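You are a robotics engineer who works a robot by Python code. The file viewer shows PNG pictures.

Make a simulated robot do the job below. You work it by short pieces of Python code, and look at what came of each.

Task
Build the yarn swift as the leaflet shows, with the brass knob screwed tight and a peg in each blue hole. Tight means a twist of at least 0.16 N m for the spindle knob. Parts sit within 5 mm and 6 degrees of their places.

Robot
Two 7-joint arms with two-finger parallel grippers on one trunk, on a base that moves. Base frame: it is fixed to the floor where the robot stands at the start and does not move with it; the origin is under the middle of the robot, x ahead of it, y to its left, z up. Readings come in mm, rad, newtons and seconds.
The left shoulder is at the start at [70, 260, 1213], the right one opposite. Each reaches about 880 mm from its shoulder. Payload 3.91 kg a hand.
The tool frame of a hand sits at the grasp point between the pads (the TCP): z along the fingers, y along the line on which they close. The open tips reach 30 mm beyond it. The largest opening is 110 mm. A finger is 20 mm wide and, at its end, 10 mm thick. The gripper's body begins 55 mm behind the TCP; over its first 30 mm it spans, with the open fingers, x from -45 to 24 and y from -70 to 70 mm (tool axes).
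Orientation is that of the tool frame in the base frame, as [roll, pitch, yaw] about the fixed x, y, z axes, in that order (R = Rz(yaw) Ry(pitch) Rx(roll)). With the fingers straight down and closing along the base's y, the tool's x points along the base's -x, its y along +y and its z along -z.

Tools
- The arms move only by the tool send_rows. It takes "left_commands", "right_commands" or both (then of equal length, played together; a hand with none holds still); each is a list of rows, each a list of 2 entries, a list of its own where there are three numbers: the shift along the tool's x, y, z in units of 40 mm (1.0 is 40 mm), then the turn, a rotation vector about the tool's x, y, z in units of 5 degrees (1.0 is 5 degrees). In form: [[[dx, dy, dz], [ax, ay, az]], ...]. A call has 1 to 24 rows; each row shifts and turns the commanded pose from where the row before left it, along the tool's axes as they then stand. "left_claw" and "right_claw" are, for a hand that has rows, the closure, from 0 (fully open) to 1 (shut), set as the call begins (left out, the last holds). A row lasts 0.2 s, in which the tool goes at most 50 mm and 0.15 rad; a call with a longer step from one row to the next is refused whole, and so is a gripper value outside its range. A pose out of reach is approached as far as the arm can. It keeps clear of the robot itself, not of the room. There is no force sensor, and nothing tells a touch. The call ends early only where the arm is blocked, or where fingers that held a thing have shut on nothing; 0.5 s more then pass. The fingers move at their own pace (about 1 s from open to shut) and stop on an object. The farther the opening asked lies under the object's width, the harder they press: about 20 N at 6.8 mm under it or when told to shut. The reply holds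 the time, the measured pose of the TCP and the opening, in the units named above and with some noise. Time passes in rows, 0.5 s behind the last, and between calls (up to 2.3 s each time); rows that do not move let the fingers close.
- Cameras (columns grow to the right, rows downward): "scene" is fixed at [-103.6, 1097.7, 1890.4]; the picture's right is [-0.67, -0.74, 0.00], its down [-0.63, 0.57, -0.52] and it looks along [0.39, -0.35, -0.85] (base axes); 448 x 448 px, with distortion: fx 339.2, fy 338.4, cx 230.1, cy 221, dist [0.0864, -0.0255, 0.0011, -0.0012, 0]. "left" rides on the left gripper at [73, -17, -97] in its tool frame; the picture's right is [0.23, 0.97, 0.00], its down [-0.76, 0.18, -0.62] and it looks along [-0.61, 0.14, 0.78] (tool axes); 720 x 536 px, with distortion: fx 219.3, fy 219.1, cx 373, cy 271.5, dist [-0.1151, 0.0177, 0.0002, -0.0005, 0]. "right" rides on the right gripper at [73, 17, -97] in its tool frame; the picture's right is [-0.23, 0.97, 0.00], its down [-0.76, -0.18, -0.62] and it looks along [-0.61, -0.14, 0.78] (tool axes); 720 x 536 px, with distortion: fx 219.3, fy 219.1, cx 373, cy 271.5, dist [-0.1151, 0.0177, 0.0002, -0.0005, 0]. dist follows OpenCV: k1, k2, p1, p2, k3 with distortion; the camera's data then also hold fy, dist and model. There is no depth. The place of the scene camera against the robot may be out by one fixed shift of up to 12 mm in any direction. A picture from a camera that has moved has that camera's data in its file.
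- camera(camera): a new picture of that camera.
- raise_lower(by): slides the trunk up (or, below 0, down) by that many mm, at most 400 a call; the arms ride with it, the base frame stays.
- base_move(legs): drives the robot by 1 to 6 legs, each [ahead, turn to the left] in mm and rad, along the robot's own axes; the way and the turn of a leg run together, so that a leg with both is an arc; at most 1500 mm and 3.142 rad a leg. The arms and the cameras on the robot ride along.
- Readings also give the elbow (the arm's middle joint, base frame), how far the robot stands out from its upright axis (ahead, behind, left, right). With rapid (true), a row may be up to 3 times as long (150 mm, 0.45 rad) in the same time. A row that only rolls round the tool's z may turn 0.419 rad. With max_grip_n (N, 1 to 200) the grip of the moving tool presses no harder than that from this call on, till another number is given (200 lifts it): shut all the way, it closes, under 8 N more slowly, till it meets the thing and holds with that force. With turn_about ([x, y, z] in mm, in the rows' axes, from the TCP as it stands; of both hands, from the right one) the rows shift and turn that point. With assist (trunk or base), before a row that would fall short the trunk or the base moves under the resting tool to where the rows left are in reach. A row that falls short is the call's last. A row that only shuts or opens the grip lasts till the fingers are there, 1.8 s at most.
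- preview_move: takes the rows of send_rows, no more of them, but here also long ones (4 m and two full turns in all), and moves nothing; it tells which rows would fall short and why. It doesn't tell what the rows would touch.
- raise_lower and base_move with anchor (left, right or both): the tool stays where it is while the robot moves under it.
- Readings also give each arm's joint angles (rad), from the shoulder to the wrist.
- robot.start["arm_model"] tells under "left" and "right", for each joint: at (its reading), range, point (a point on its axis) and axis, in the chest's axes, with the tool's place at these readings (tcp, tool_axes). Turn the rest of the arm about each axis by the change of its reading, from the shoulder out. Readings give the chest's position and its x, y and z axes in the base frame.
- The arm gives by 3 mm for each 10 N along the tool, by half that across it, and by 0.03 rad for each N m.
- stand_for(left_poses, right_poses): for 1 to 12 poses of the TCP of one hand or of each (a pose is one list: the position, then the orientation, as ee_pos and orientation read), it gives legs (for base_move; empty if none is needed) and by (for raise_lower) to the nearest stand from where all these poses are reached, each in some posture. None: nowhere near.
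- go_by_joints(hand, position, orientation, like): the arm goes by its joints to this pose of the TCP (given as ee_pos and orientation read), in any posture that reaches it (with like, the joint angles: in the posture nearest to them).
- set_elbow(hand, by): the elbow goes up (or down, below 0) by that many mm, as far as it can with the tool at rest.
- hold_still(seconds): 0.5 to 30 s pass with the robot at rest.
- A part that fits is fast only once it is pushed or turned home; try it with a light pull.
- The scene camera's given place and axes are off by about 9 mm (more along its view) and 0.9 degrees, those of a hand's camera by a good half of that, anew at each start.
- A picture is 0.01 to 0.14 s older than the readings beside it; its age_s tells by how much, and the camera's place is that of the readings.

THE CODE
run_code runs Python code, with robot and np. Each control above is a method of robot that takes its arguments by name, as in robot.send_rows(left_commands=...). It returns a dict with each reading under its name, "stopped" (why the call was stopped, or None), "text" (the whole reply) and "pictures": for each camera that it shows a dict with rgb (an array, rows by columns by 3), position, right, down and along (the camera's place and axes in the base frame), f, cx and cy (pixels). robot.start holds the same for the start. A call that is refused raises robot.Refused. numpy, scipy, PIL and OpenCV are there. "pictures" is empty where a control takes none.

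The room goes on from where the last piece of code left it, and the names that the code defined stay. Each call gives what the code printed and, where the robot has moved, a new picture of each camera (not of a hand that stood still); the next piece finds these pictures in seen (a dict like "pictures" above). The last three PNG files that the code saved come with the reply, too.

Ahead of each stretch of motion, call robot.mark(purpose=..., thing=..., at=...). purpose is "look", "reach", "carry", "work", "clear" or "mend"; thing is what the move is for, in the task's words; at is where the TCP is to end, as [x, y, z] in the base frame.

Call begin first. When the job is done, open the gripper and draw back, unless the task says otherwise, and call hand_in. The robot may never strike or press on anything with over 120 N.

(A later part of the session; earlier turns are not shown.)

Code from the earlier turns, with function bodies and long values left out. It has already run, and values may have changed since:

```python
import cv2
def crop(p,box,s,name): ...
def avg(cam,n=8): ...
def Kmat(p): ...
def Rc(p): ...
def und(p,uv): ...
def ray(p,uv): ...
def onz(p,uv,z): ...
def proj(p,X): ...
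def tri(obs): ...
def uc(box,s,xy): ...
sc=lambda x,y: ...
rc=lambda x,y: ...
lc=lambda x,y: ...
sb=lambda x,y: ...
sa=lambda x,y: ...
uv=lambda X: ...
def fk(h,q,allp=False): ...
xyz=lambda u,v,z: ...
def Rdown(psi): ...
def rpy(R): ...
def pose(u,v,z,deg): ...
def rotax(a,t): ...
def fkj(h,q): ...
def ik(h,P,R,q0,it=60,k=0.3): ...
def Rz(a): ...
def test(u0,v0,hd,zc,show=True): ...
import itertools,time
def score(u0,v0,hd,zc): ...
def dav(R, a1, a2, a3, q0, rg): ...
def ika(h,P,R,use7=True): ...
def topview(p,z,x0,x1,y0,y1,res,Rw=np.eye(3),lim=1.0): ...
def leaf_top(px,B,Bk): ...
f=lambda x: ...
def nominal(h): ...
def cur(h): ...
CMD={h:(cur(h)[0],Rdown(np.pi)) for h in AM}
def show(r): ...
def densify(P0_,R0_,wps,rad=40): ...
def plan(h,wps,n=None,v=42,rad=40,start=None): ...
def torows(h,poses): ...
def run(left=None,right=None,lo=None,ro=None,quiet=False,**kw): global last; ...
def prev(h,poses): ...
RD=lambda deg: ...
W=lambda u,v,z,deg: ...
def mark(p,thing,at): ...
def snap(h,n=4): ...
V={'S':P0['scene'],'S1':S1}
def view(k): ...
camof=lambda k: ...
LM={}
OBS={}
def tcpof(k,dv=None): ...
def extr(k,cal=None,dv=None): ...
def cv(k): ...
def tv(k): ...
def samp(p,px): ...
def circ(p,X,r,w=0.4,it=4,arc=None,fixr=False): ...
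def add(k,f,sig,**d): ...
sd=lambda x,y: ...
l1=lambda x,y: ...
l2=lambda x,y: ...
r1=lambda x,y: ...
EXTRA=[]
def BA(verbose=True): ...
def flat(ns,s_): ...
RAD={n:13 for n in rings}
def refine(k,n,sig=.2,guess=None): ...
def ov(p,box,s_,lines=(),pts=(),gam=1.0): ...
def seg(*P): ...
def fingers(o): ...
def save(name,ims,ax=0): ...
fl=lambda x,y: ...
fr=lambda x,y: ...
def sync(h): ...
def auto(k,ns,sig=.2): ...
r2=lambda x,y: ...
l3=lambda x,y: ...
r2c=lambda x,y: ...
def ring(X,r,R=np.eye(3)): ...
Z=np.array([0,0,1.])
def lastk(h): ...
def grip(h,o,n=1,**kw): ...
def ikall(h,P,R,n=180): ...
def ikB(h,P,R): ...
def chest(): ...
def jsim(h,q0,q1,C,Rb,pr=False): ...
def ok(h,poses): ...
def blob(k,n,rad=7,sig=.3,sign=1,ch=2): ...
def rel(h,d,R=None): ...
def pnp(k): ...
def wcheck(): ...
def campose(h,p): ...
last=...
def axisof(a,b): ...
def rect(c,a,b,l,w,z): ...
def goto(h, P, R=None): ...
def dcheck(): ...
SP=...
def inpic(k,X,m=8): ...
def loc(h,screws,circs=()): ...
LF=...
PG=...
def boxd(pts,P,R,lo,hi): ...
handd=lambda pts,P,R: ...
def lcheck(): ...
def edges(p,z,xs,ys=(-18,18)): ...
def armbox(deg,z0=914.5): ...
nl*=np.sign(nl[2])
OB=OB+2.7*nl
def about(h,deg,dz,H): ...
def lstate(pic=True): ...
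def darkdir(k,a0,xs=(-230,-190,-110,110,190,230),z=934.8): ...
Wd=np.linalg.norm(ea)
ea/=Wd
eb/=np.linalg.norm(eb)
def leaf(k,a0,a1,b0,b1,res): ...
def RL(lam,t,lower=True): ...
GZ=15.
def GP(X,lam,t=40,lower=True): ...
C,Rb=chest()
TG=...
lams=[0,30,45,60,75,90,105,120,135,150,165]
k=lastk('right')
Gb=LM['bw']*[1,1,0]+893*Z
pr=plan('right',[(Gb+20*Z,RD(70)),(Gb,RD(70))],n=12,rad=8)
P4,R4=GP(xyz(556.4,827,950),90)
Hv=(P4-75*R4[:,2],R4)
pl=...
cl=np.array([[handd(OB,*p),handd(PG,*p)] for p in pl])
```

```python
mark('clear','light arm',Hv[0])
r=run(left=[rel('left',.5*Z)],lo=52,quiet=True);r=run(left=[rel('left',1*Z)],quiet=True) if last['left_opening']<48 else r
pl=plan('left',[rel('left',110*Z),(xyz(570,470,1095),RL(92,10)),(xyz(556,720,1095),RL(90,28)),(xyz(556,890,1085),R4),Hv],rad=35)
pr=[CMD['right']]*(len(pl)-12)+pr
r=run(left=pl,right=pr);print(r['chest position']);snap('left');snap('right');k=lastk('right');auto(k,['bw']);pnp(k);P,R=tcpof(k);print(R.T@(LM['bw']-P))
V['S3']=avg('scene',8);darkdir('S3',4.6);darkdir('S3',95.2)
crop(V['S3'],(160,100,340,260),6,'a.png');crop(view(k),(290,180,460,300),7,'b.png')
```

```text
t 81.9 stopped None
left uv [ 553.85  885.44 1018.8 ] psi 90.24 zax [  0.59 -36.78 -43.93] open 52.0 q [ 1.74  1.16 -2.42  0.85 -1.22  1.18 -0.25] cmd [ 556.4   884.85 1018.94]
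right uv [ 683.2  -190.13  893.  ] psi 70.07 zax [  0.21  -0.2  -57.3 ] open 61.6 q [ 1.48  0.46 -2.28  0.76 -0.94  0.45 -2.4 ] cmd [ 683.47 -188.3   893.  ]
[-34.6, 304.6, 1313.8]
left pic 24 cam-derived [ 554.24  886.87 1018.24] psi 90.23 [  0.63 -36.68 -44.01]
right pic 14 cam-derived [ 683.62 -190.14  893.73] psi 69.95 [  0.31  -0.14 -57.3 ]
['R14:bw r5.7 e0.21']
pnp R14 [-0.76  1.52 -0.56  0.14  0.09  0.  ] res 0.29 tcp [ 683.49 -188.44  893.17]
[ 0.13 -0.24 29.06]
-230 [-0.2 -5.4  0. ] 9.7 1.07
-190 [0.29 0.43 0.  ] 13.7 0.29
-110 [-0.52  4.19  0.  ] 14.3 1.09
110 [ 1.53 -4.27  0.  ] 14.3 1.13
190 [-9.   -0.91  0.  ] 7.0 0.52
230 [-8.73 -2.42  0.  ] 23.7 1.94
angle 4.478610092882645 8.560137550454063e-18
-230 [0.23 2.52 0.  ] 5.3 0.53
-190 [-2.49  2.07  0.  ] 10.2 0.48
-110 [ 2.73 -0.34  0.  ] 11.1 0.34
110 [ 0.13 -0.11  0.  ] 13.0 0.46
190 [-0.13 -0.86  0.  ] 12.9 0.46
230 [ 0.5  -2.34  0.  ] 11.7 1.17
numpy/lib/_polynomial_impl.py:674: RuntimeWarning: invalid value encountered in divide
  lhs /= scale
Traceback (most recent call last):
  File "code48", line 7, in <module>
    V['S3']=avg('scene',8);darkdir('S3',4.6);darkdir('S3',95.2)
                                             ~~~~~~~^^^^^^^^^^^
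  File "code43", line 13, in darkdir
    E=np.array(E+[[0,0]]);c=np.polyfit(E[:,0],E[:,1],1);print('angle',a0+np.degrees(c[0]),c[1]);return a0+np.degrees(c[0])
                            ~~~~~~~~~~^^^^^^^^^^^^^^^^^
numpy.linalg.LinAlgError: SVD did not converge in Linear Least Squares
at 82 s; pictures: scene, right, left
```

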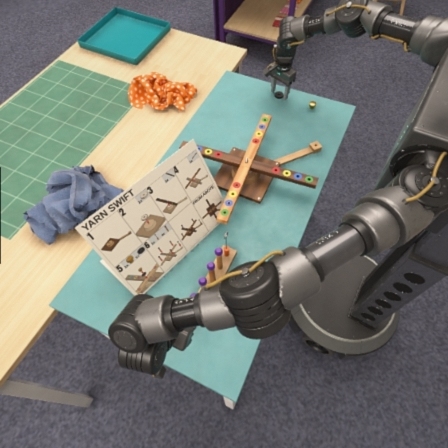

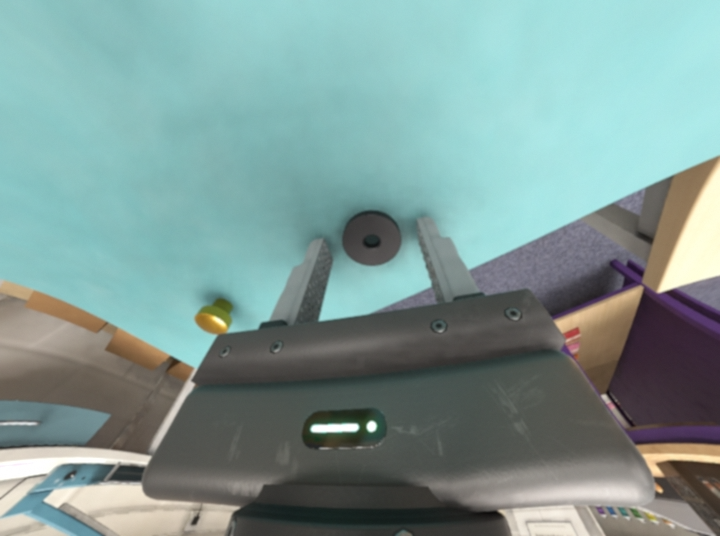

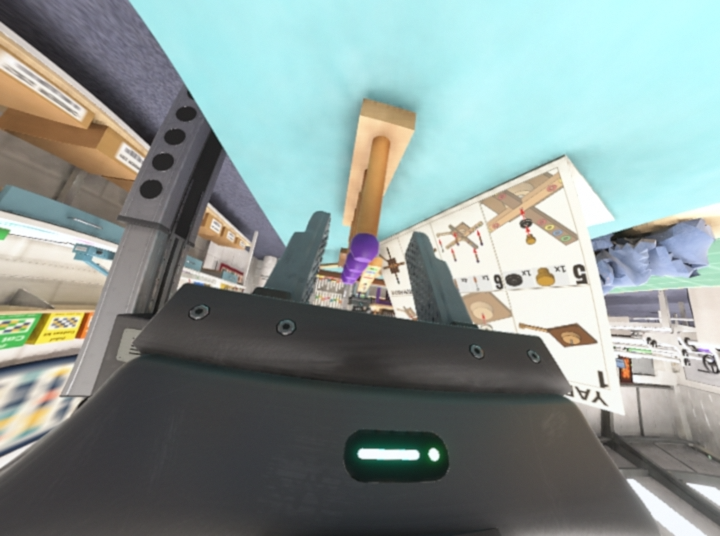

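```python
mark('reach','black washer',Gb-3.8*Z)
r=run(right=[rel('right',-3.8*Z)],ro=50,quiet=True);snap('right');k=lastk('right');auto(k,['bw']);pnp(k);P,R=tcpof(k);Hb=R.T@(LM['bw']-P);print(Hb)
def bcheck():
    k=lastk('right');a=circ(tv(k),Hb,6);b=circ(tv(k),Hb,20,w=.15,arc=np.r_[np.linspace(120,240,30)],fixr=True);print('hole',a,'rim',b);return a[0],b[0]
bcheck()
assert Hb[2]<26.6
r=grip('right',0);snap('right');bcheck()
if 36<r['right_opening']<42:
    mark('carry','black washer',SP+966*Z)
    Tb=SP-30*RD(70)[:,0]+1000*Z
    pl=plan('right',[W(678,-160,1005,70),(Tb+10*Z-40*RD(70)[:,0],RD(70)),(Tb,RD(70))],v=38,rad=35)
    if ok('right',pl):
        r=run(right=pl);snap('right');bcheck()
        k=lastk('right');save('a.png',[ov(cv(k),(290,130,460,290),7,[ring(LM['sptop'],2.5)])])
```

```text
right pic 15 cam-derived [ 683.73 -189.35  890.34] psi 70.02 [  0.19  -0.16 -57.3 ]
['R15:bw r5.8 e0.17']
pnp R15 [-0.1   1.58 -0.69  0.12  0.01 -0.  ] res 0.32 tcp [ 684.24 -187.86  889.65]
[-0.65 -0.66 25.54]
hole (array([-0.7 , -0.67, 25.54]), np.float64(5.778663553548779), 0.18051026333037612) rim (array([-1.11, -0.76, 25.54]), np.float64(20.0), 0.042114207100530265)
t 83.6 stopped None
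left uv [ 551.63  887.66 1017.7 ] psi 90.13 zax [  0.4  -36.82 -43.9 ] open 52.0 q [ 1.74  1.16 -2.43  0.84 -1.22  1.19 -0.25] cmd [ 556.4   884.85 1018.94]
right uv [ 684.41 -188.25  890.4 ] psi 70.07 zax [  0.1   -0.16 -57.3 ] open 38.7 q [ 1.47  0.44 -2.29  0.73 -0.94  0.46 -2.41] cmd [ 683.47 -188.3   889.2 ]
right pic 16 cam-derived [ 684.06 -189.18  890.46] psi 70.06 [  0.12  -0.14 -57.3 ]
hole (array([-0.93, -0.38, 25.54]), np.float64(5.814448525564247), 0.1794172846920481) rim (array([-1.21, -0.43, 25.54]), np.float64(20.0), 0.0454883023307886)
every row is in reach
t 87.3 stopped None
left uv [ 552.02  887.82 1017.6 ] psi 90.13 zax [  0.4  -36.82 -43.9 ] open 52.0 q [ 1.74  1.16 -2.43  0.84 -1.22  1.19 -0.25] cmd [ 556.4   884.85 1018.94]
right uv [626.95 259.33 997.1 ] psi 70.07 zax [  0.1   -0.16 -57.3 ] open 38.7 q [ 1.67 -0.13 -1.98  1.26 -1.19  0.22 -1.48] cmd [ 624.98  258.85 1000.  ]
right pic 17 cam-derived [626.77 259.91 996.78] psi 70.04 [  0.17  -0.18 -57.3 ]
hole (array([ 0.69,  0.13, 25.54]), np.float64(3.787016771183121), 0.2583466334420963) rim (array([-1.1 , -0.56, 25.54]), np.float64(20.0), 0.050230896898748156)
at 87 s; pictures: scene, right, a.png
```

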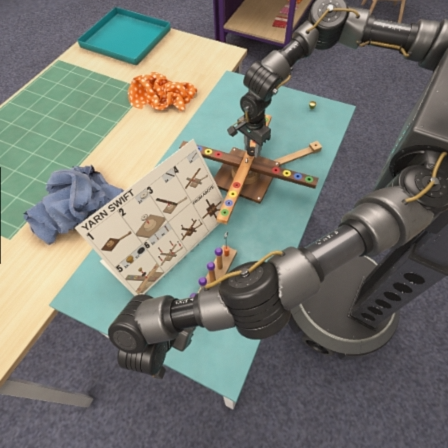

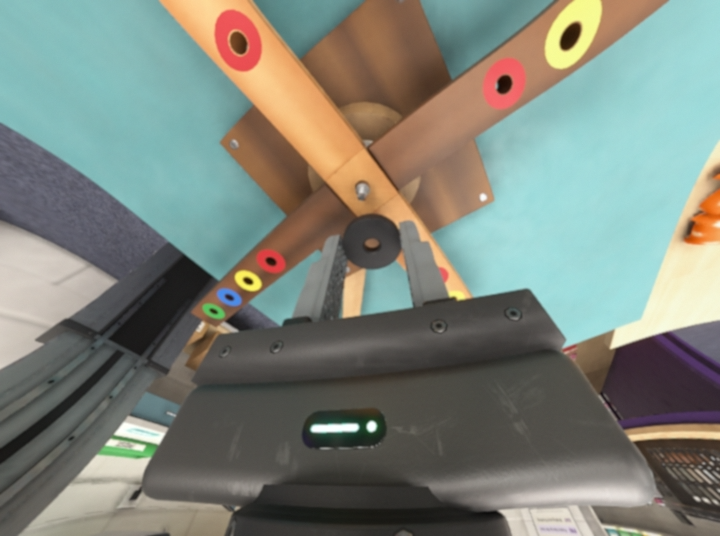

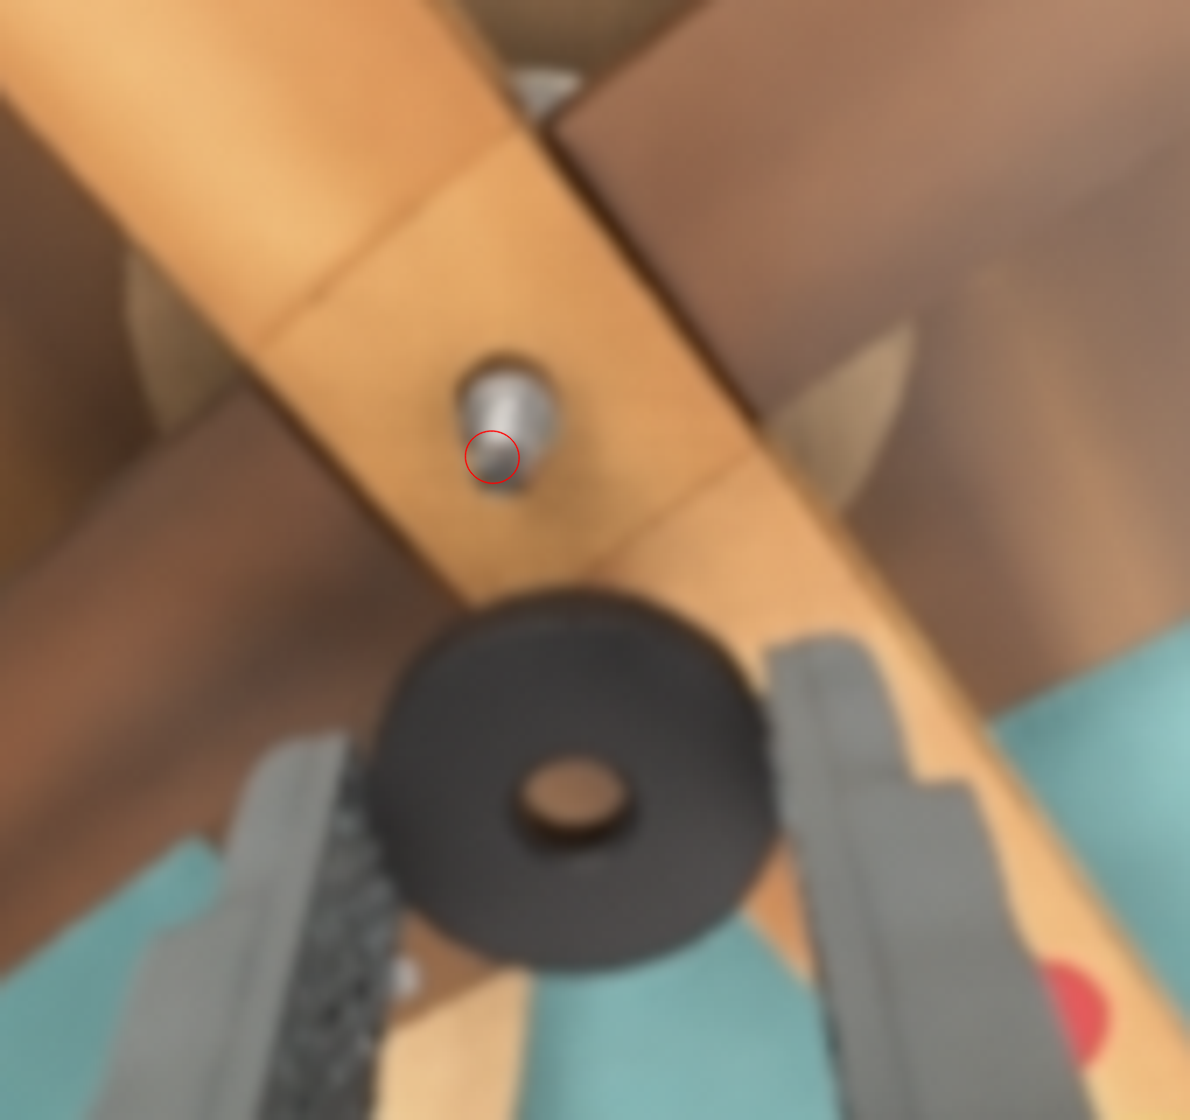

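```python
add(k,lambda x,y:uc((290,130),7,(x,y)),.4,sptop=(502,467))
P,R=loc('right',['s2','s3']);darkdir(k,4.6,(-230,-190,-110,110));darkdir(k,95.2,(110,))
Hb=np.array([-1.05,-.5,25.5]);e=(SP-(P+R@Hb))*[1,1,0];print(uv(e))
r=run(right=plan('right',[rel('right',e-4*Z),rel('right',e+(978-P[2])*Z)],v=11,rad=3),quiet=True);snap('right');P,R=loc('right',['s2','s3']);e=(SP-(P+R@Hb))*[1,1,0];print(uv(e));bcheck()
ims=[ov(cv(lastk('right')),(325,195,425,285),7,[ring(LM['sptop'],2.5)],gam=.7)]
if np.linalg.norm(e)<2.2:
    r=run(right=[rel('right',e-1*Z),rel('right',e-4*Z),rel('right',e-9*Z),rel('right',e+(964-P[2])*Z)]);snap('right');P,R=loc('right',['s2','s3']);e=(SP-(P+R@Hb))*[1,1,0];print(uv(e));bcheck()
    ims.append(ov(cv(lastk('right')),(325,195,425,285),7,[ring(LM['sptop'],2.5)],gam=.7))
save('a.png',ims,1)
kn0=tri([(cv('R13'),(256,262)),(cv('R14'),(212,321)),(cv('R7'),(686,231))]);print(uv(kn0[0]),kn0[1])
def around(k,X,w,s_,lines=(),gam=1):
    q=proj(cv(k),X)[0].round().astype(int);box=(q[0]-w,q[1]-w,q[0]+w,q[1]+w);print(k,box,s_);return ov(cv(k),box,s_,lines,gam=gam)
save('b.png',[around(k,kn0[0]-12*Z,28,9) for k in('R13','R14','R7')],1)
```

```text
pnp R17 [-0.73  1.15  1.33  0.31  2.5   1.36] res 2.42 tcp [626.54 261.25 998.11]
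-230 [-2.64 -0.35  0.  ] 14.0 0.21
-190 [-2.24 -0.15  0.  ] 14.0 0.16
-110 [-1.63 -0.17  0.  ] 13.7 0.1
110 [-0.09 -0.36  0.  ] 13.6 0.04
angle 4.564249288682781 -0.15213401840158783
110 [-1.27  0.45  0.  ] 13.4 0.05
angle 95.83591126089264 9.267381432915811e-17
[ 9.51 26.66 -0.  ]
right pic 18 cam-derived [636.92 284.49 978.08] psi 70.1 [  0.14  -0.16 -57.3 ]
pnp R18 [-1.57  2.15  1.87  0.94  1.46  1.4 ] res 1.53 tcp [636.29 287.08 979.96]
[-0.26  0.82 -0.  ]
hole (array([-0.81,  0.64, 25.5 ]), np.float64(4.905498084290485), 0.23914815730604966) rim (array([-1.08, -0.5 , 25.5 ]), np.float64(20.0), 0.043545651277439035)
t 90.2 stopped None
left uv [ 552.91  886.05 1018.4 ] psi 90.18 zax [  0.67 -36.73 -43.97] open 52.0 q [ 1.74  1.16 -2.43  0.84 -1.22  1.19 -0.25] cmd [ 556.4   884.85 1018.94]
right uv [636.24 286.33 967.2 ] psi 70.02 zax [  0.2    0.11 -57.3 ] open 38.7 q [ 1.61 -0.23 -2.04  1.07 -1.16  0.25 -1.54] cmd [634.23 286.33 963.93]
right pic 19 cam-derived [637.4  285.85 967.31] psi 70.14 [  0.12  -0.   -57.3 ]
pnp R19 [-2.49  0.53  0.99  0.59  1.58  1.5 ] res 0.99 tcp [635.29 287.29 968.31]
[ 0.75  0.55 -0.  ]
hole (array([ 0.4 , -0.81, 25.5 ]), np.float64(3.647464902437665), 0.38393874388740845) rim (array([-1.21, -0.65, 25.5 ]), np.float64(20.0), 0.08126189934061223)
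[ 527.99 -170.67  879.35] [1.3, 0.3, 1.4]
R13 (np.int64(231), np.int64(229), np.int64(287), np.int64(285)) 9
R14 (np.int64(191), np.int64(283), np.int64(247), np.int64(339)) 9
R7 (np.int64(646), np.int64(198), np.int64(702), np.int64(254)) 9
at 90 s; pictures: scene, right, a.png, b.png
```

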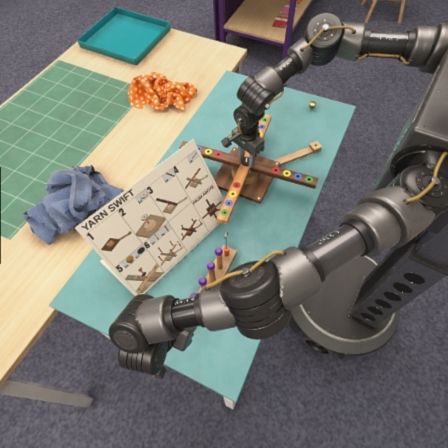

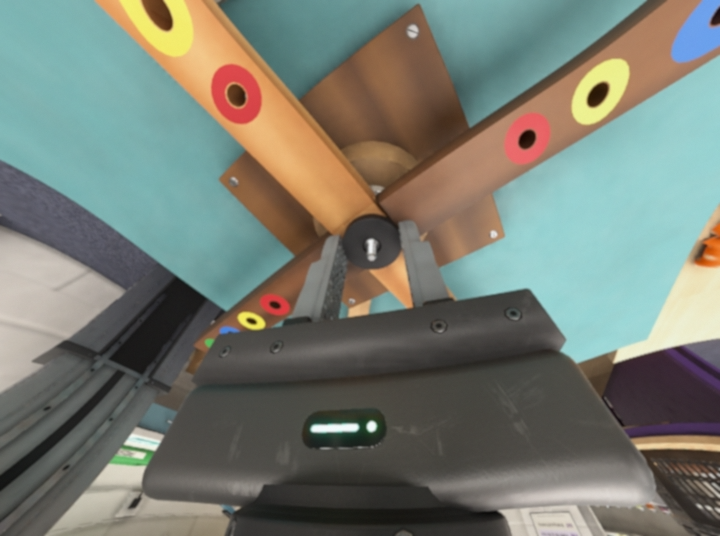

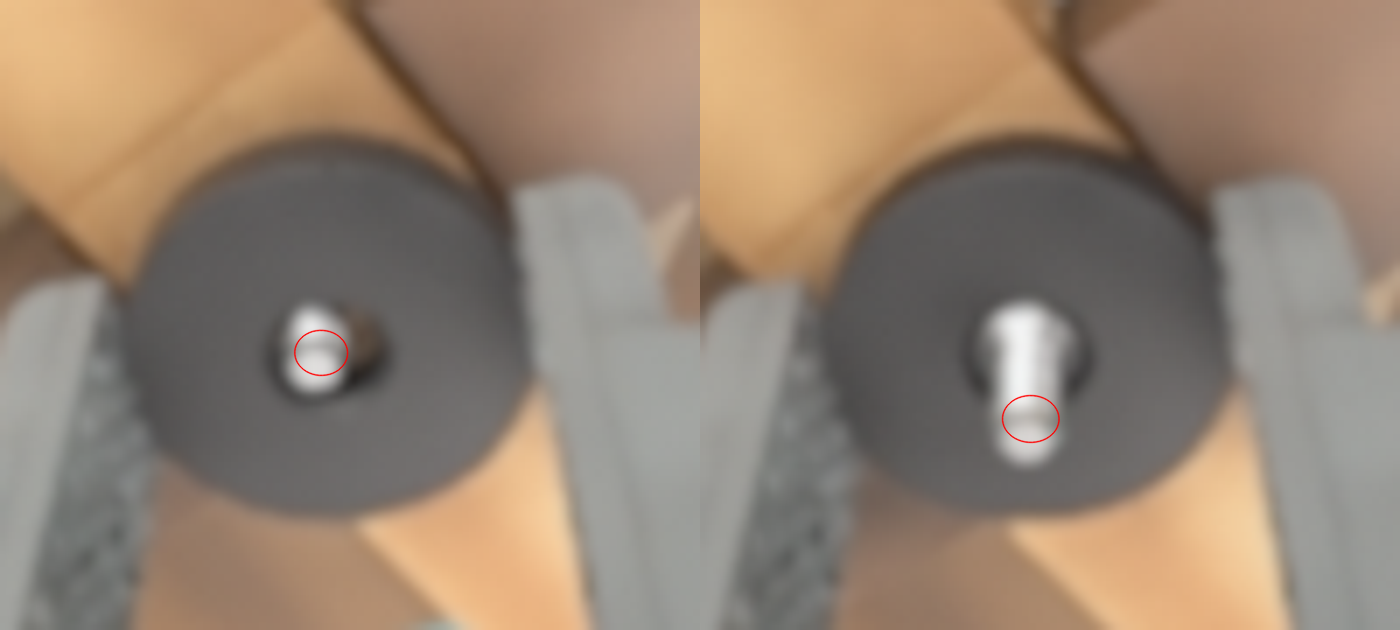

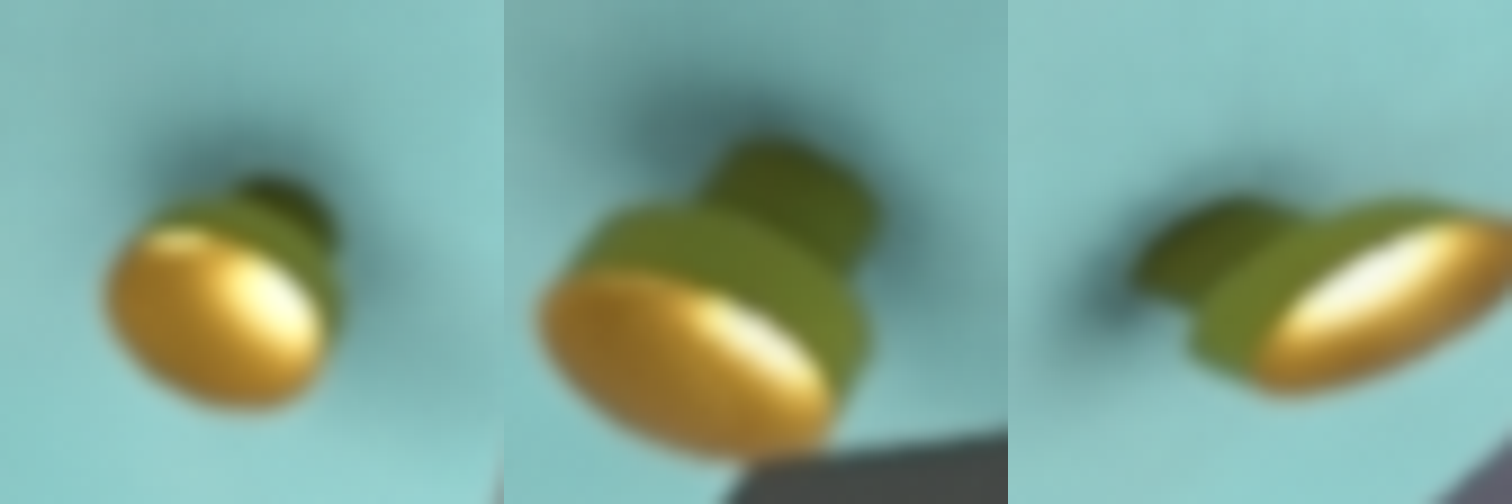

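```python
kn=tri([(cv('R13'),uc((231,229),9,(214,318))),(cv('R14'),uc((191,283),9,(685-504,364))),(cv('R7'),uc((646,198),9,(1395-1008,305)))]);print(uv(kn[0]),kn[1]);KN=kn[0]*[1,1,0]
mark('clear','black washer',SP+1010*Z)
r=run(right=[rel('right',3*Z),rel('right',4*Z)],ro=56,quiet=True)
mark('reach','brass knob',KN+895*Z)
pl=plan('right',[rel('right',50*Z),(KN+xyz(15,50,1000),RD(75)),(KN+935*Z,RD(75))],v=40,rad=25)
if ok('right',pl):
    r=run(right=pl);snap('right')
def knob(c,R_=np.eye(3)): return [ring(c+R_[:,2]*z,r_,R_) for z,r_ in[(0,9),(13,15),(24,15)]]
k=lastk('right');save('b.png',[around(k,KN+872*Z,28,7,knob(KN+858*Z)) for k in('R13','R14','R7',k)],1)
```

```text
[ 527.95 -170.51  881.99] [0.2, 0.6, 0.7]
every row is in reach
t 94.7 stopped None
left uv [ 552.71  887.65 1018.3 ] psi 90.3 zax [  0.51 -36.74 -43.97] open 52.0 q [ 1.74  1.16 -2.43  0.85 -1.23  1.19 -0.25] cmd [ 556.4   884.85 1018.94]
right uv [ 527.11 -169.16  933.2 ] psi 74.66 zax [  0.17   0.07 -57.3 ] open 55.7 q [ 1.65  0.92 -2.14  1.72 -1.06 -0.03 -2.18] cmd [ 527.95 -170.51  935.  ]
right pic 20 cam-derived [ 526.55 -170.29  933.9 ] psi 74.59 [  0.19   0.16 -57.3 ]
R13 (np.int64(229), np.int64(231), np.int64(285), np.int64(287)) 7
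R14 (np.int64(188), np.int64(287), np.int64(244), np.int64(343)) 7
R7 (np.int64(650), np.int64(200), np.int64(706), np.int64(256)) 7
R20 (np.int64(346), np.int64(192), np.int64(402), np.int64(248)) 7
at 95 s; pictures: scene, right, b.png
```

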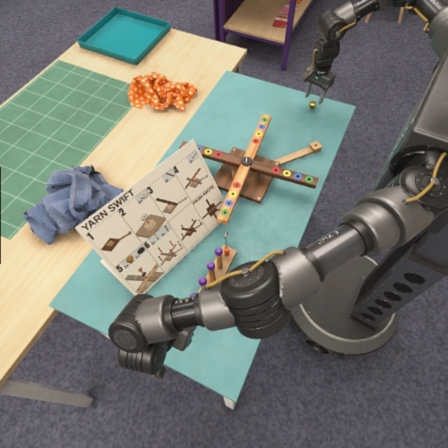

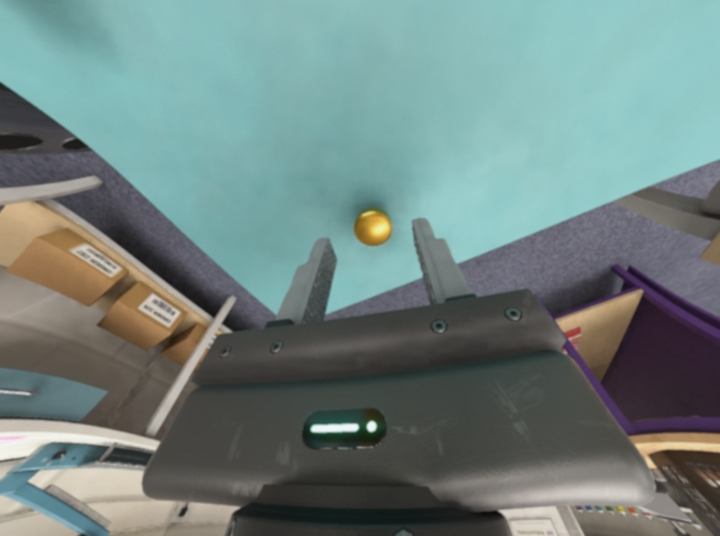

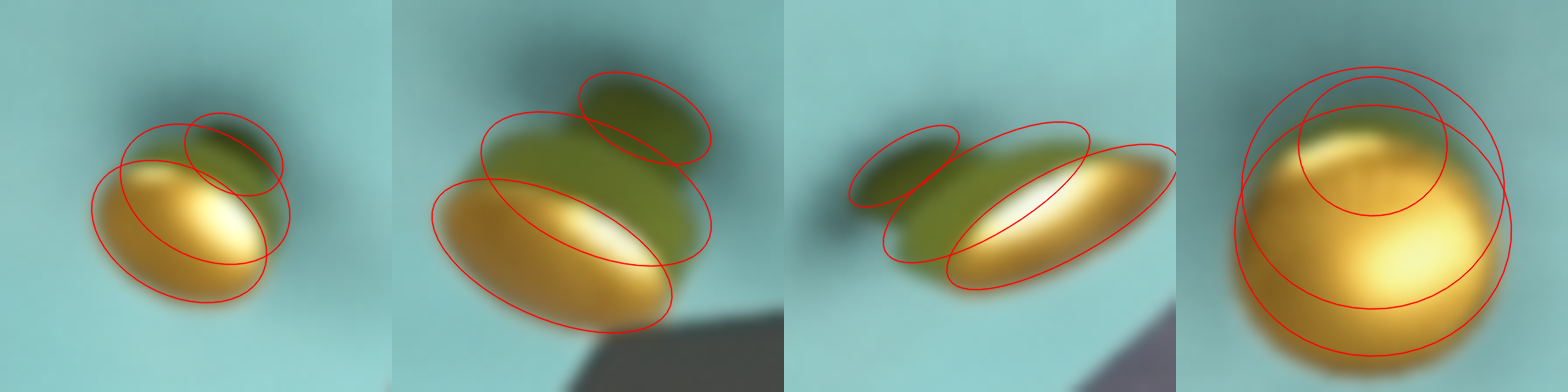

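```python
def kcheck(z,g=(0,0),fix=False):
    a=circ(tv(lastk('right')),[g[0],g[1],z],14.2,w=.3,arc=np.linspace(105,255,40),fixr=fix,it=5);print('knob',a);return a[0]
P,R=tcpof(k);Hk=kcheck(P[2]-882.5,(-1,0));Xk=P+R@Hk;print(uv(Xk))
d=(Xk-P)*[1,1,0]
r=run(right=plan('right',[rel('right',d+(898-P[2])*Z)],v=14),ro=46);snap('right');P,R=tcpof(lastk('right'));Hk=kcheck(P[2]-882.5);kcheck(P[2]-882.5,fix=True)
def knobT(H): return [ring(H+[0,0,z],r_) for z,r_ in[(24.5,8.7),(9.5,14.2),(0,14.2)]]
save('a.png',[ov(tv(lastk('right')),(320,195,430,290),9,knobT(Hk))])
```

```text
knob (array([-3.43, -0.4 , 51.4 ]), np.float64(13.983140289625043), 0.10000562929286616)
[ 525.43 -173.34  882.49]
t 96.0 stopped None
left uv [ 552.76  887.52 1018.4 ] psi 90.18 zax [  0.61 -36.69 -44.01] open 52.0 q [ 1.74  1.16 -2.43  0.85 -1.23  1.19 -0.25] cmd [ 556.4   884.85 1018.94]
right uv [ 527.99 -172.01  897.4 ] psi 75.06 zax [  0.09  -0.02 -57.3 ] open 45.6 q [ 1.57  0.9  -2.15  1.65 -0.99 -0.05 -2.23] cmd [ 526.83 -173.56  899.1 ]
right pic 21 cam-derived [ 527.32 -172.57  897.77] psi 75.19 [  0.11  -0.03 -57.3 ]
knob (array([-0.8 , -2.24, 15.27]), np.float64(14.355438460528338), 0.0461280002680704)
knob (array([-0.99, -2.23, 15.27]), np.float64(14.2), 0.0750850577818234)
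at 96 s; pictures: scene, right, a.png
```

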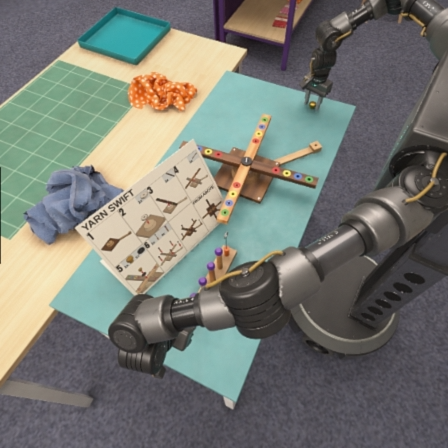

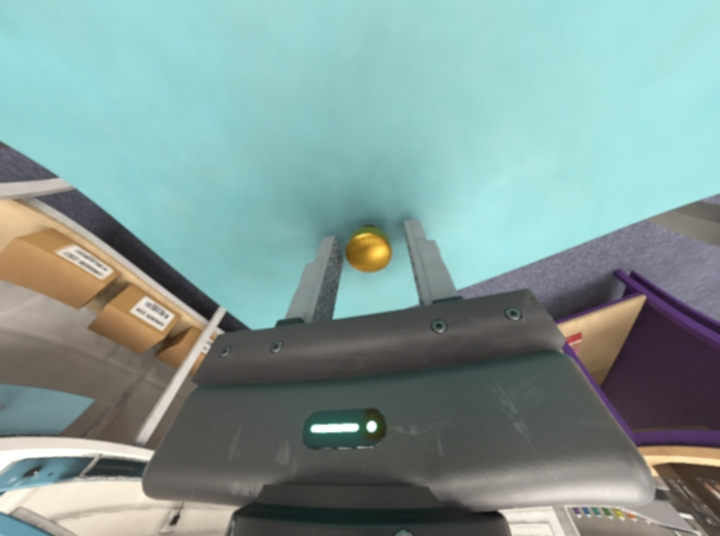

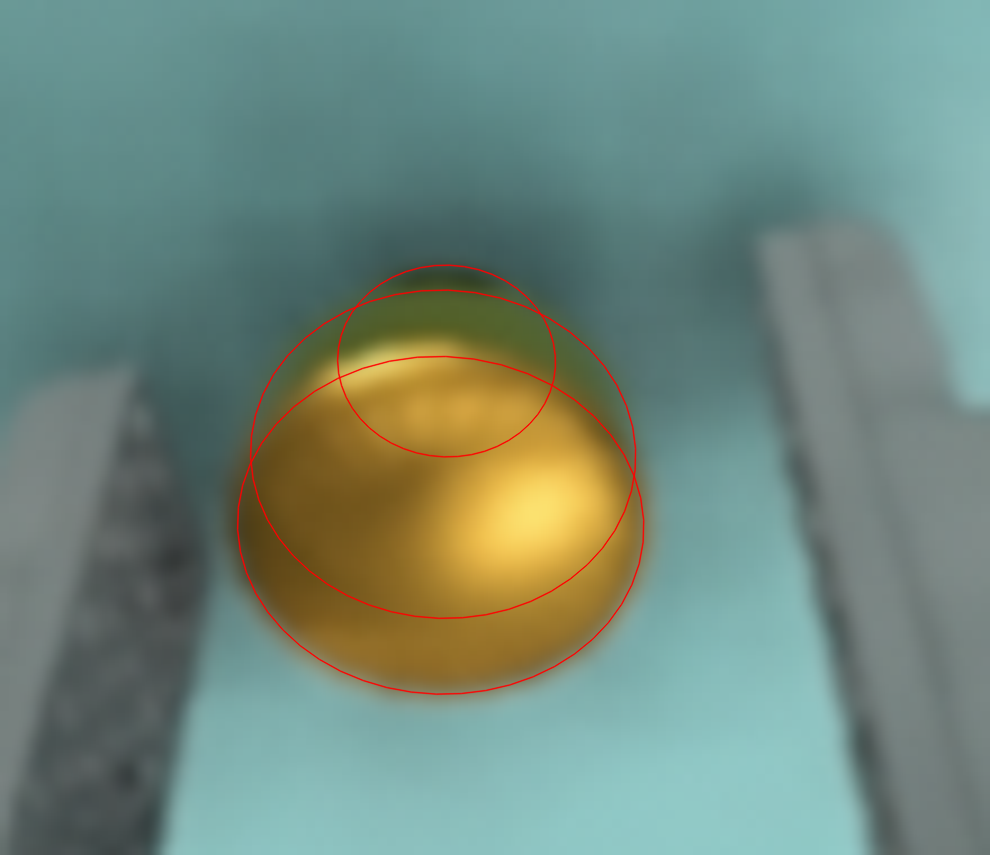

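```python
r=run(right=[rel('right',R@[-.2,-1.8,0])],quiet=True)
r=grip('right',0);snap('right');P,R=tcpof(lastk('right'));zk=15.2
def kcheck(z,g=(0,0),fix=True):
    a=circ(tv(lastk('right')),[g[0],g[1],z],14.9,w=.25,arc=np.linspace(125,235,40),fixr=fix,it=5);print('knob',a);return a[0]
Hk=kcheck(zk);ims=[ov(tv(lastk('right')),(330,205,420,285),7,knobT(Hk))]
if 26<r['right_opening']<32:
    mark('carry','brass knob',SP+990*Z)
    Rk=RD(140);Tk=SP-22*Rk[:,0]+1008*Z
    pl=plan('right',[(KN+xyz(10,30,1015),RD(78)),(Tk+xyz(-10,-60,12),RD(132)),(Tk,Rk)],v=38,rad=35)
    if ok('right',pl):
        r=run(right=pl);print(r['text']);snap('right');Hk=kcheck(zk);k=lastk('right')
        ims+=[ov(tv(k),(330,165,420,285),7,knobT(Hk)),ov(cv(k),(330,165,420,285),7,[ring(LM['sptop'],2.5),ring(SP+941*Z,20)])]
save('a.png',ims,1)
```

```text
t 97.5 stopped None
left uv [ 552.72  887.42 1018.4 ] psi 90.24 zax [  0.53 -36.74 -43.97] open 52.0 q [ 1.74  1.16 -2.43  0.85 -1.23  1.19 -0.25] cmd [ 556.4   884.85 1018.94]
right uv [ 526.98 -171.59  899.1 ] psi 75.0 zax [  0.2   -0.05 -57.3 ] open 29.0 q [ 1.57  0.9  -2.15  1.66 -0.99 -0.05 -2.22] cmd [ 525.04 -173.3   899.09]
right pic 22 cam-derived [ 525.8  -172.12  898.74] psi 75.01 [  0.21  -0.06 -57.3 ]
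knob (array([ 0.74, -0.01, 15.2 ]), np.float64(14.9), 0.10487205834130542)
every row is in reach
t 101.4 stopped None
left uv [ 552.6   886.61 1019.2 ] psi 90.24 zax [  0.59 -36.6  -44.08] open 52.0 q [ 1.74  1.16 -2.43  0.85 -1.23  1.19 -0.25] cmd [ 556.4   884.85 1018.94]
right uv [ 654.87  274.32 1005.  ] psi 139.92 zax [  0.27  -0.03 -57.3 ] open 29.0 q [ 1.72 -0.22 -2.1   1.1  -1.12  0.37 -2.74] cmd [ 652.09  272.9  1008.  ]
time_s: 101.4
left_ee_pos: [173.0, 1030.3, 1019.2]
left_orientation: [3.134, 0.693, 1.966]
left_opening: 52.0
left_joint angles: [1.744, 1.162, -2.431, 0.846, -1.227, 1.187, -0.251]
left_elbow: [16.3, 949.2, 1319.4]
right_ee_pos: [500.9, 503.2, 1005.0]
right_orientation: [3.139, 0.004, 2.833]
right_opening: 29.0
right_joint angles: [1.716, -0.218, -2.1, 1.096, -1.121, 0.37, -2.742]
right_elbow: [426.7, 284.6, 1350.0]
right joints allow a turn about the tool's z of: [5.934, -0.524]
trunk travel left (down, up): [-823.0, 117.0]
robot x, y, heading: [-31.6, 301.4, 0.298]
stands out: [620.0, 284.0, 818.0, 328.0]
chest position: [-33.4, 305.0, 1312.5]
chest axes: [[0.9558, 0.2941, -0.0004], [-0.2941, 0.9558, -0.0001], [0.0003, 0.0002, 1.0]]
right pic 23 cam-derived [ 653.78  274.43 1003.07] psi 139.87 [  0.2    0.18 -57.3 ]
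knob (array([ 0.02,  0.66, 15.2 ]), np.float64(14.9), 0.4406990672536857)
at 101 s; pictures: scene, right, a.png
```

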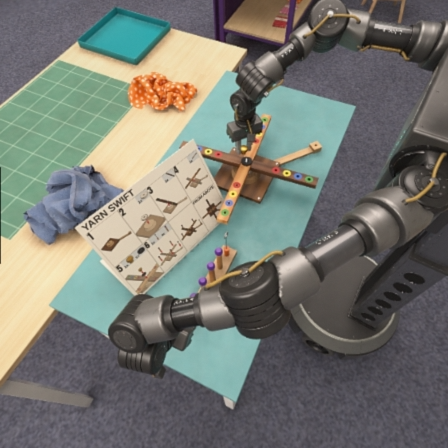

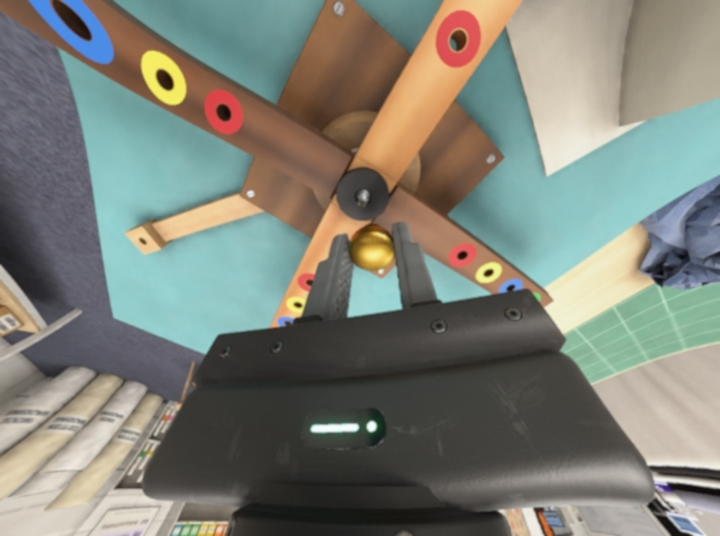

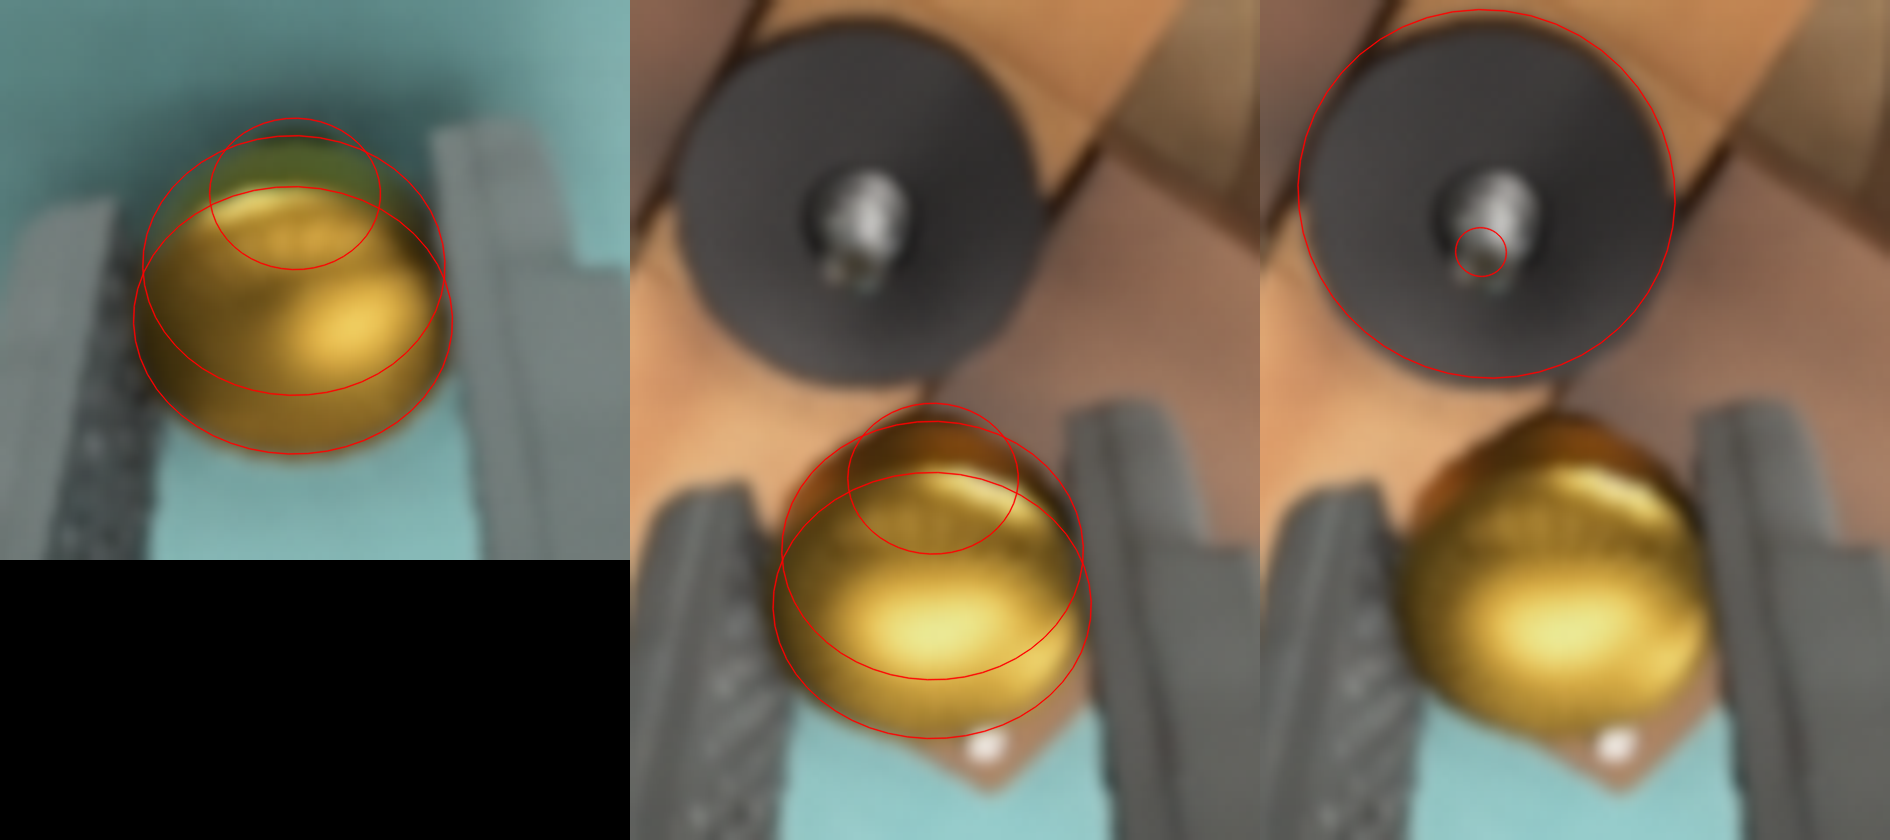

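```python
CR=[]
for a,ang in(('F',4.6),('N',184.6),('L',95.4),('R',275.4)):
    for c,x in zip('rybg',(110,150,190,230)):
        n='c'+a+c;LM[n]=SP+RD(ang)[:,0]*x+934.8*Z;RAD[n]=13.4;CR.append(n)
def occl(k,X):
    q=proj(cv(k),X)[0];u_=q[0] if k[0]=='L' else 746-q[0]
    return q[1]>275+(u_-185)*.14 and 100<u_<600
def crings(k,ns=None):
    got=[]
    for n in ns or CR:
        if all(inpik for inpik in[inpic(k,X,2) and not occl(k,X) for X in ring(LM[n],16)[::6]]):
            X,rr,e=circ(cv(k),LM[n],13.4,w=.3)
            if e<.2 and abs(rr-13.45)<.7 and np.linalg.norm(X-LM[n])<5:OBS[(k,n)]=(proj(cv(k),X)[0],.2 if n[2]!='y' else .4);got.append(n)
    return got
def screws(k,ns):
    for n in ns:
        b=blob(k,n)
        if np.linalg.norm(b[1])>5:print('drop',k,b);OBS.pop((k,n))
for k in('L23','R17','R18','R19','R23'):print(k,crings(k))
screws('R23',['s1','s2','s4']);screws('R19',['s4']);screws('R18',['s4']);OBS.pop(('R12','s1'))
add('R23',lambda x,y:uc((330,165),7,(x,y)),.4,sptop=(854-630,265),s3=(987-630,745))
add('R18',lambda x,y:uc((325,195),7,(x,y)),.5,sptop=(314,368));add('R19',lambda x,y:uc((325,195),7,(x,y)),.5,sptop=(326,440))
f5=lambda x,y:uc((320,120),5,(x,y));add('L23',f5,.3,sptop=(347,444));add('L22',f5,.3,sptop=(331,392));add('L21',f5,.3,sptop=(333,383));add('L20',f5,.3,sptop=(334,356))
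EXTRA.append(flat(CR,.7))
t0=time.time();sdv=BA();print(time.time()-t0)
for n in ['hub','sptop','sock']+CR:print(n,uv(LM[n]),sdv.get(n))
SP=LM['sptop']*[1,1,0];Hk=np.array([0,-.2,40.7]);P,R=tcpof('R23');print(uv(P),uv(LM['sptop']-(P+R@Hk)))
```

```text
L23 ['cFr', 'cFy', 'cFb', 'cFg', 'cNr']
R17 ['cFr', 'cNr', 'cNy', 'cNb', 'cNg', 'cLr']
R18 ['cFr', 'cFy', 'cNr', 'cLr']
R19 ['cFr', 'cFy', 'cLr']
R23 ['cFr', 'cFy', 'cNr', 'cNy']
L0 rms 0.21 [-0.44 -0.21 -0.29 -1.05  0.54  0.55] {}
L1 rms 0.39 [-0.16 -0.18  0.16 -1.94 -0.89 -1.66] {}
L10 rms 0.26 [ 1.17 -0.34  0.43 -0.76  0.12  0.24] {}
L11 rms 0.08 [ 1.05 -0.21  0.58 -0.39 -0.47  0.64] {}
L12 rms 0.1 [-0.49 -0.7   1.38 -0.62  0.3  -0.1 ] {}
L13 rms 0.05 [-0.39  0.22  1.36  0.03  0.85  0.06] {}
L14 rms 0.06 [-0.29 -0.13 -0.36  0.07 -0.17  0.55] {}
L15 rms 0.03 [ 0.93 -0.56 -0.05 -0.04 -0.04 -0.13] {}
L18 rms 0.16 [-0.17 -0.47 -0.45 -0.31 -0.21 -0.05] {}
L19 rms 0.1 [-0.75  0.41 -0.5  -0.01  0.31  1.15] {}
L2 rms 0.31 [-0.    0.05 -0.04 -0.35  0.6  -3.15] {'rk1': [0.3, 1.5]}
L20 rms 0.25 [ 0.97 -0.25 -1.    1.56 -0.62  0.77] {}
L21 rms 0.16 [ 0.06  0.35 -0.31  0.98  0.11  1.88] {}
L22 rms 0.06 [-1.28  0.7  -0.17  0.17 -0.21 -0.16] {}
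L23 rms 0.19 [-1.22  0.5  -0.51 -1.05  0.9  -1.  ] {}
L3 rms 0.1 [ 0.37  0.17 -0.19 -0.31  0.05  0.37] {}
L4 rms 0.02 [-0.14  0.48 -0.28  0.04  0.01 -0.  ] {}
L7 rms 0.41 [ 0.4   0.01  0.07  0.51 -0.02 -0.43] {}
L8 rms 0.08 [ 0.4  -0.25  0.31 -0.16 -0.52  0.48] {}
L9 rms 0.16 [ 0.66 -0.8   0.24 -0.54  0.04 -1.24] {}
R0 rms 0.16 [-0.39 -0.31 -0.49 -0.66  0.82 -1.03] {}
R1 rms 0.22 [ 0.36  0.72 -0.02  0.42 -0.72  0.49] {}
R10 rms 0.2 [ 0.63 -1.36 -0.19 -1.57  0.25 -0.76] {}
R11 rms 0.12 [ 0.3  -0.32 -0.35 -0.71  0.47  0.19] {}
R12 rms 0.05 [-0.35  0.08  0.12  0.13  0.1  -0.51] {}
R13 rms 0.03 [-0.32  0.33 -0.09  0.18  0.17 -0.  ] {}
R14 rms 0.02 [-0.25  0.46 -0.23  0.06  0.03  0.  ] {}
R15 rms 0.03 [ 0.41  0.51 -0.35  0.06 -0.05 -0.  ] {}
R17 rms 0.32 [-0.29  0.42 -0.26  0.85  0.05  0.8 ] {'s2': [-0.8, 0.4]}
R18 rms 0.24 [-0.42  1.42  0.54  1.39  0.89  0.37] {}
R19 rms 0.33 [-1.43  0.11 -0.21 -0.32  1.33  0.05] {}
R2 rms 0.19 [ 0.52 -0.25 -0.17  0.46 -1.52 -0.58] {}
R23 rms 0.25 [ 0.14  0.06  0.39 -0.18 -0.64  0.17] {}
R3 rms 0.21 [ 0.3   0.39  0.31  0.83 -0.98  0.3 ] {'s2': [0.6, -0.8]}
R4 rms 0.06 [-0.38 -0.55  0.63 -0.04  0.01  0.36] {}
R5 rms 0.07 [ 0.43  0.59  0.36 -0.13 -0.26  0.73] {}
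R7 rms 0.27 [ 0.81 -0.1   1.19  0.13  0.13 -0.77] {}
R8 rms 0.22 [-1.33 -1.11  0.06 -1.38  1.18 -0.51] {}
R9 rms 0.22 [ 0.05 -0.07 -0.68 -0.83  0.56  0.83] {}
S rms 0.2  {}
scene [ 12.06   3.95 -14.57  -6.81  -4.29   8.47] +- [2.47 1.73 2.32 2.05 2.02 1.28]
left [-5.14  1.82  3.19 -3.02 10.2   1.26] +- [0.26 0.2  0.3  1.14 0.8  0.8 ]
right [ 1.88  1.34 -3.06 -1.82  0.35 -3.75] +- [0.27 0.24 0.34 1.02 0.78 0.75]
7.798892974853516
hub [635.88 286.64 903.57] [0.21 0.2  0.42]
sptop [635.77 286.67 956.03] [0.2  0.2  0.42]
sock [439.75  52.93 882.95] [0.82 0.79 1.45]
cFr [744.54 295.4  936.05] [0.36 0.22 0.53]
cFy [784.05 298.64 936.27] [0.59 0.27 0.66]
cFb [824.63 302.28 934.8 ] None
cFg [864.5  305.49 934.8 ] None
cNr [527.79 278.82 937.03] [0.39 0.42 0.66]
cNy [488.46 275.74 936.82] [0.61 0.65 0.9 ]
cNb [445.85 271.81 934.8 ] None
cNg [405.98 268.6  934.8 ] None
cLr [625.47 395.54 936.27] [0.43 0.3  0.84]
cLy [621.12 436.38 934.8 ] None
cLb [617.36 476.2  934.8 ] None
cLg [613.59 516.02 934.8 ] None
cRr [645.59 177.53 934.8 ] None
cRy [649.35 137.71 934.8 ] None
cRb [653.12  97.89 934.8 ] None
cRg [656.88  58.07 934.8 ] None
[ 653.94  274.44 1003.45] [-18.2   12.27  -6.73]
at 101 s; pictures: none, as the robot has not moved
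```

```python
GOOD=['cFr','cFy','cNr','cNy','cLr']
def kstate(scr=('s1','s2','s4')):
    snap('right');k=lastk('right');crings(k,GOOD);P,R=loc('right',list(scr));e=(SP-(P+R@Hk))*[1,1,0];print('err',uv(e),'foot',round((P+R@Hk)[2],1),'cmd',uv(CMD['right'][0]),'dz',round(P[2]-CMD['right'][0][2],1));ims.append(ov(tv(k),(330,180,420,285),5,knobT(Hk-[0,0,24.5])));return P,R,e
ims=[];e=(SP-(P+R@Hk))*[1,1,0]
r=run(right=plan('right',[rel('right',e-3*Z)],v=8),quiet=True);P,R,e=kstate()
if np.linalg.norm(e)>.6:
    r=run(right=[rel('right',e-.7*Z)],quiet=True);P,R,e=kstate()
if np.linalg.norm(e)<.9:
    r=run(right=[rel('right',e*.6-z*Z) for z in(2.5,5,7.5,10)],quiet=True);P,R,e=kstate()
save('a.png',ims,1)
```

```text
right pic 24 cam-derived [ 634.02  285.49 1004.03] psi 139.85 [  0.22   0.05 -57.3 ]
pnp R24 [ 0.59  0.61 -1.44  0.45  0.34 -0.3 ] res 2.63 tcp [ 634.79  285.83 1002.59]
err [ 0.95  0.94 -0.  ] foot 961.9 cmd [ 633.89  285.18 1005.  ] dz -2.4
right pic 25 cam-derived [ 636.23  287.58 1003.13] psi 139.87 [  0.26   0.07 -57.3 ]
pnp R25 [ 0.24 -1.01 -0.82 -0.05  0.56 -0.4 ] res 1.96 tcp [ 636.07  286.55 1002.32]
err [-0.33  0.22 -0.  ] foot 961.6 cmd [ 634.84  286.11 1004.3 ] dz -2.0
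right pic 26 cam-derived [636.17 286.9  991.59] psi 139.88 [  0.21  -0.02 -57.3 ]
pnp R26 [ 0.27 -0.01 -0.2   0.63  0.89 -0.31] res 2.72 tcp [636.41 286.79 991.39]
err [-0.64  0.01 -0.  ] foot 950.7 cmd [634.64 286.24 994.3 ] dz -2.9
at 104 s; pictures: scene, right, a.png
```

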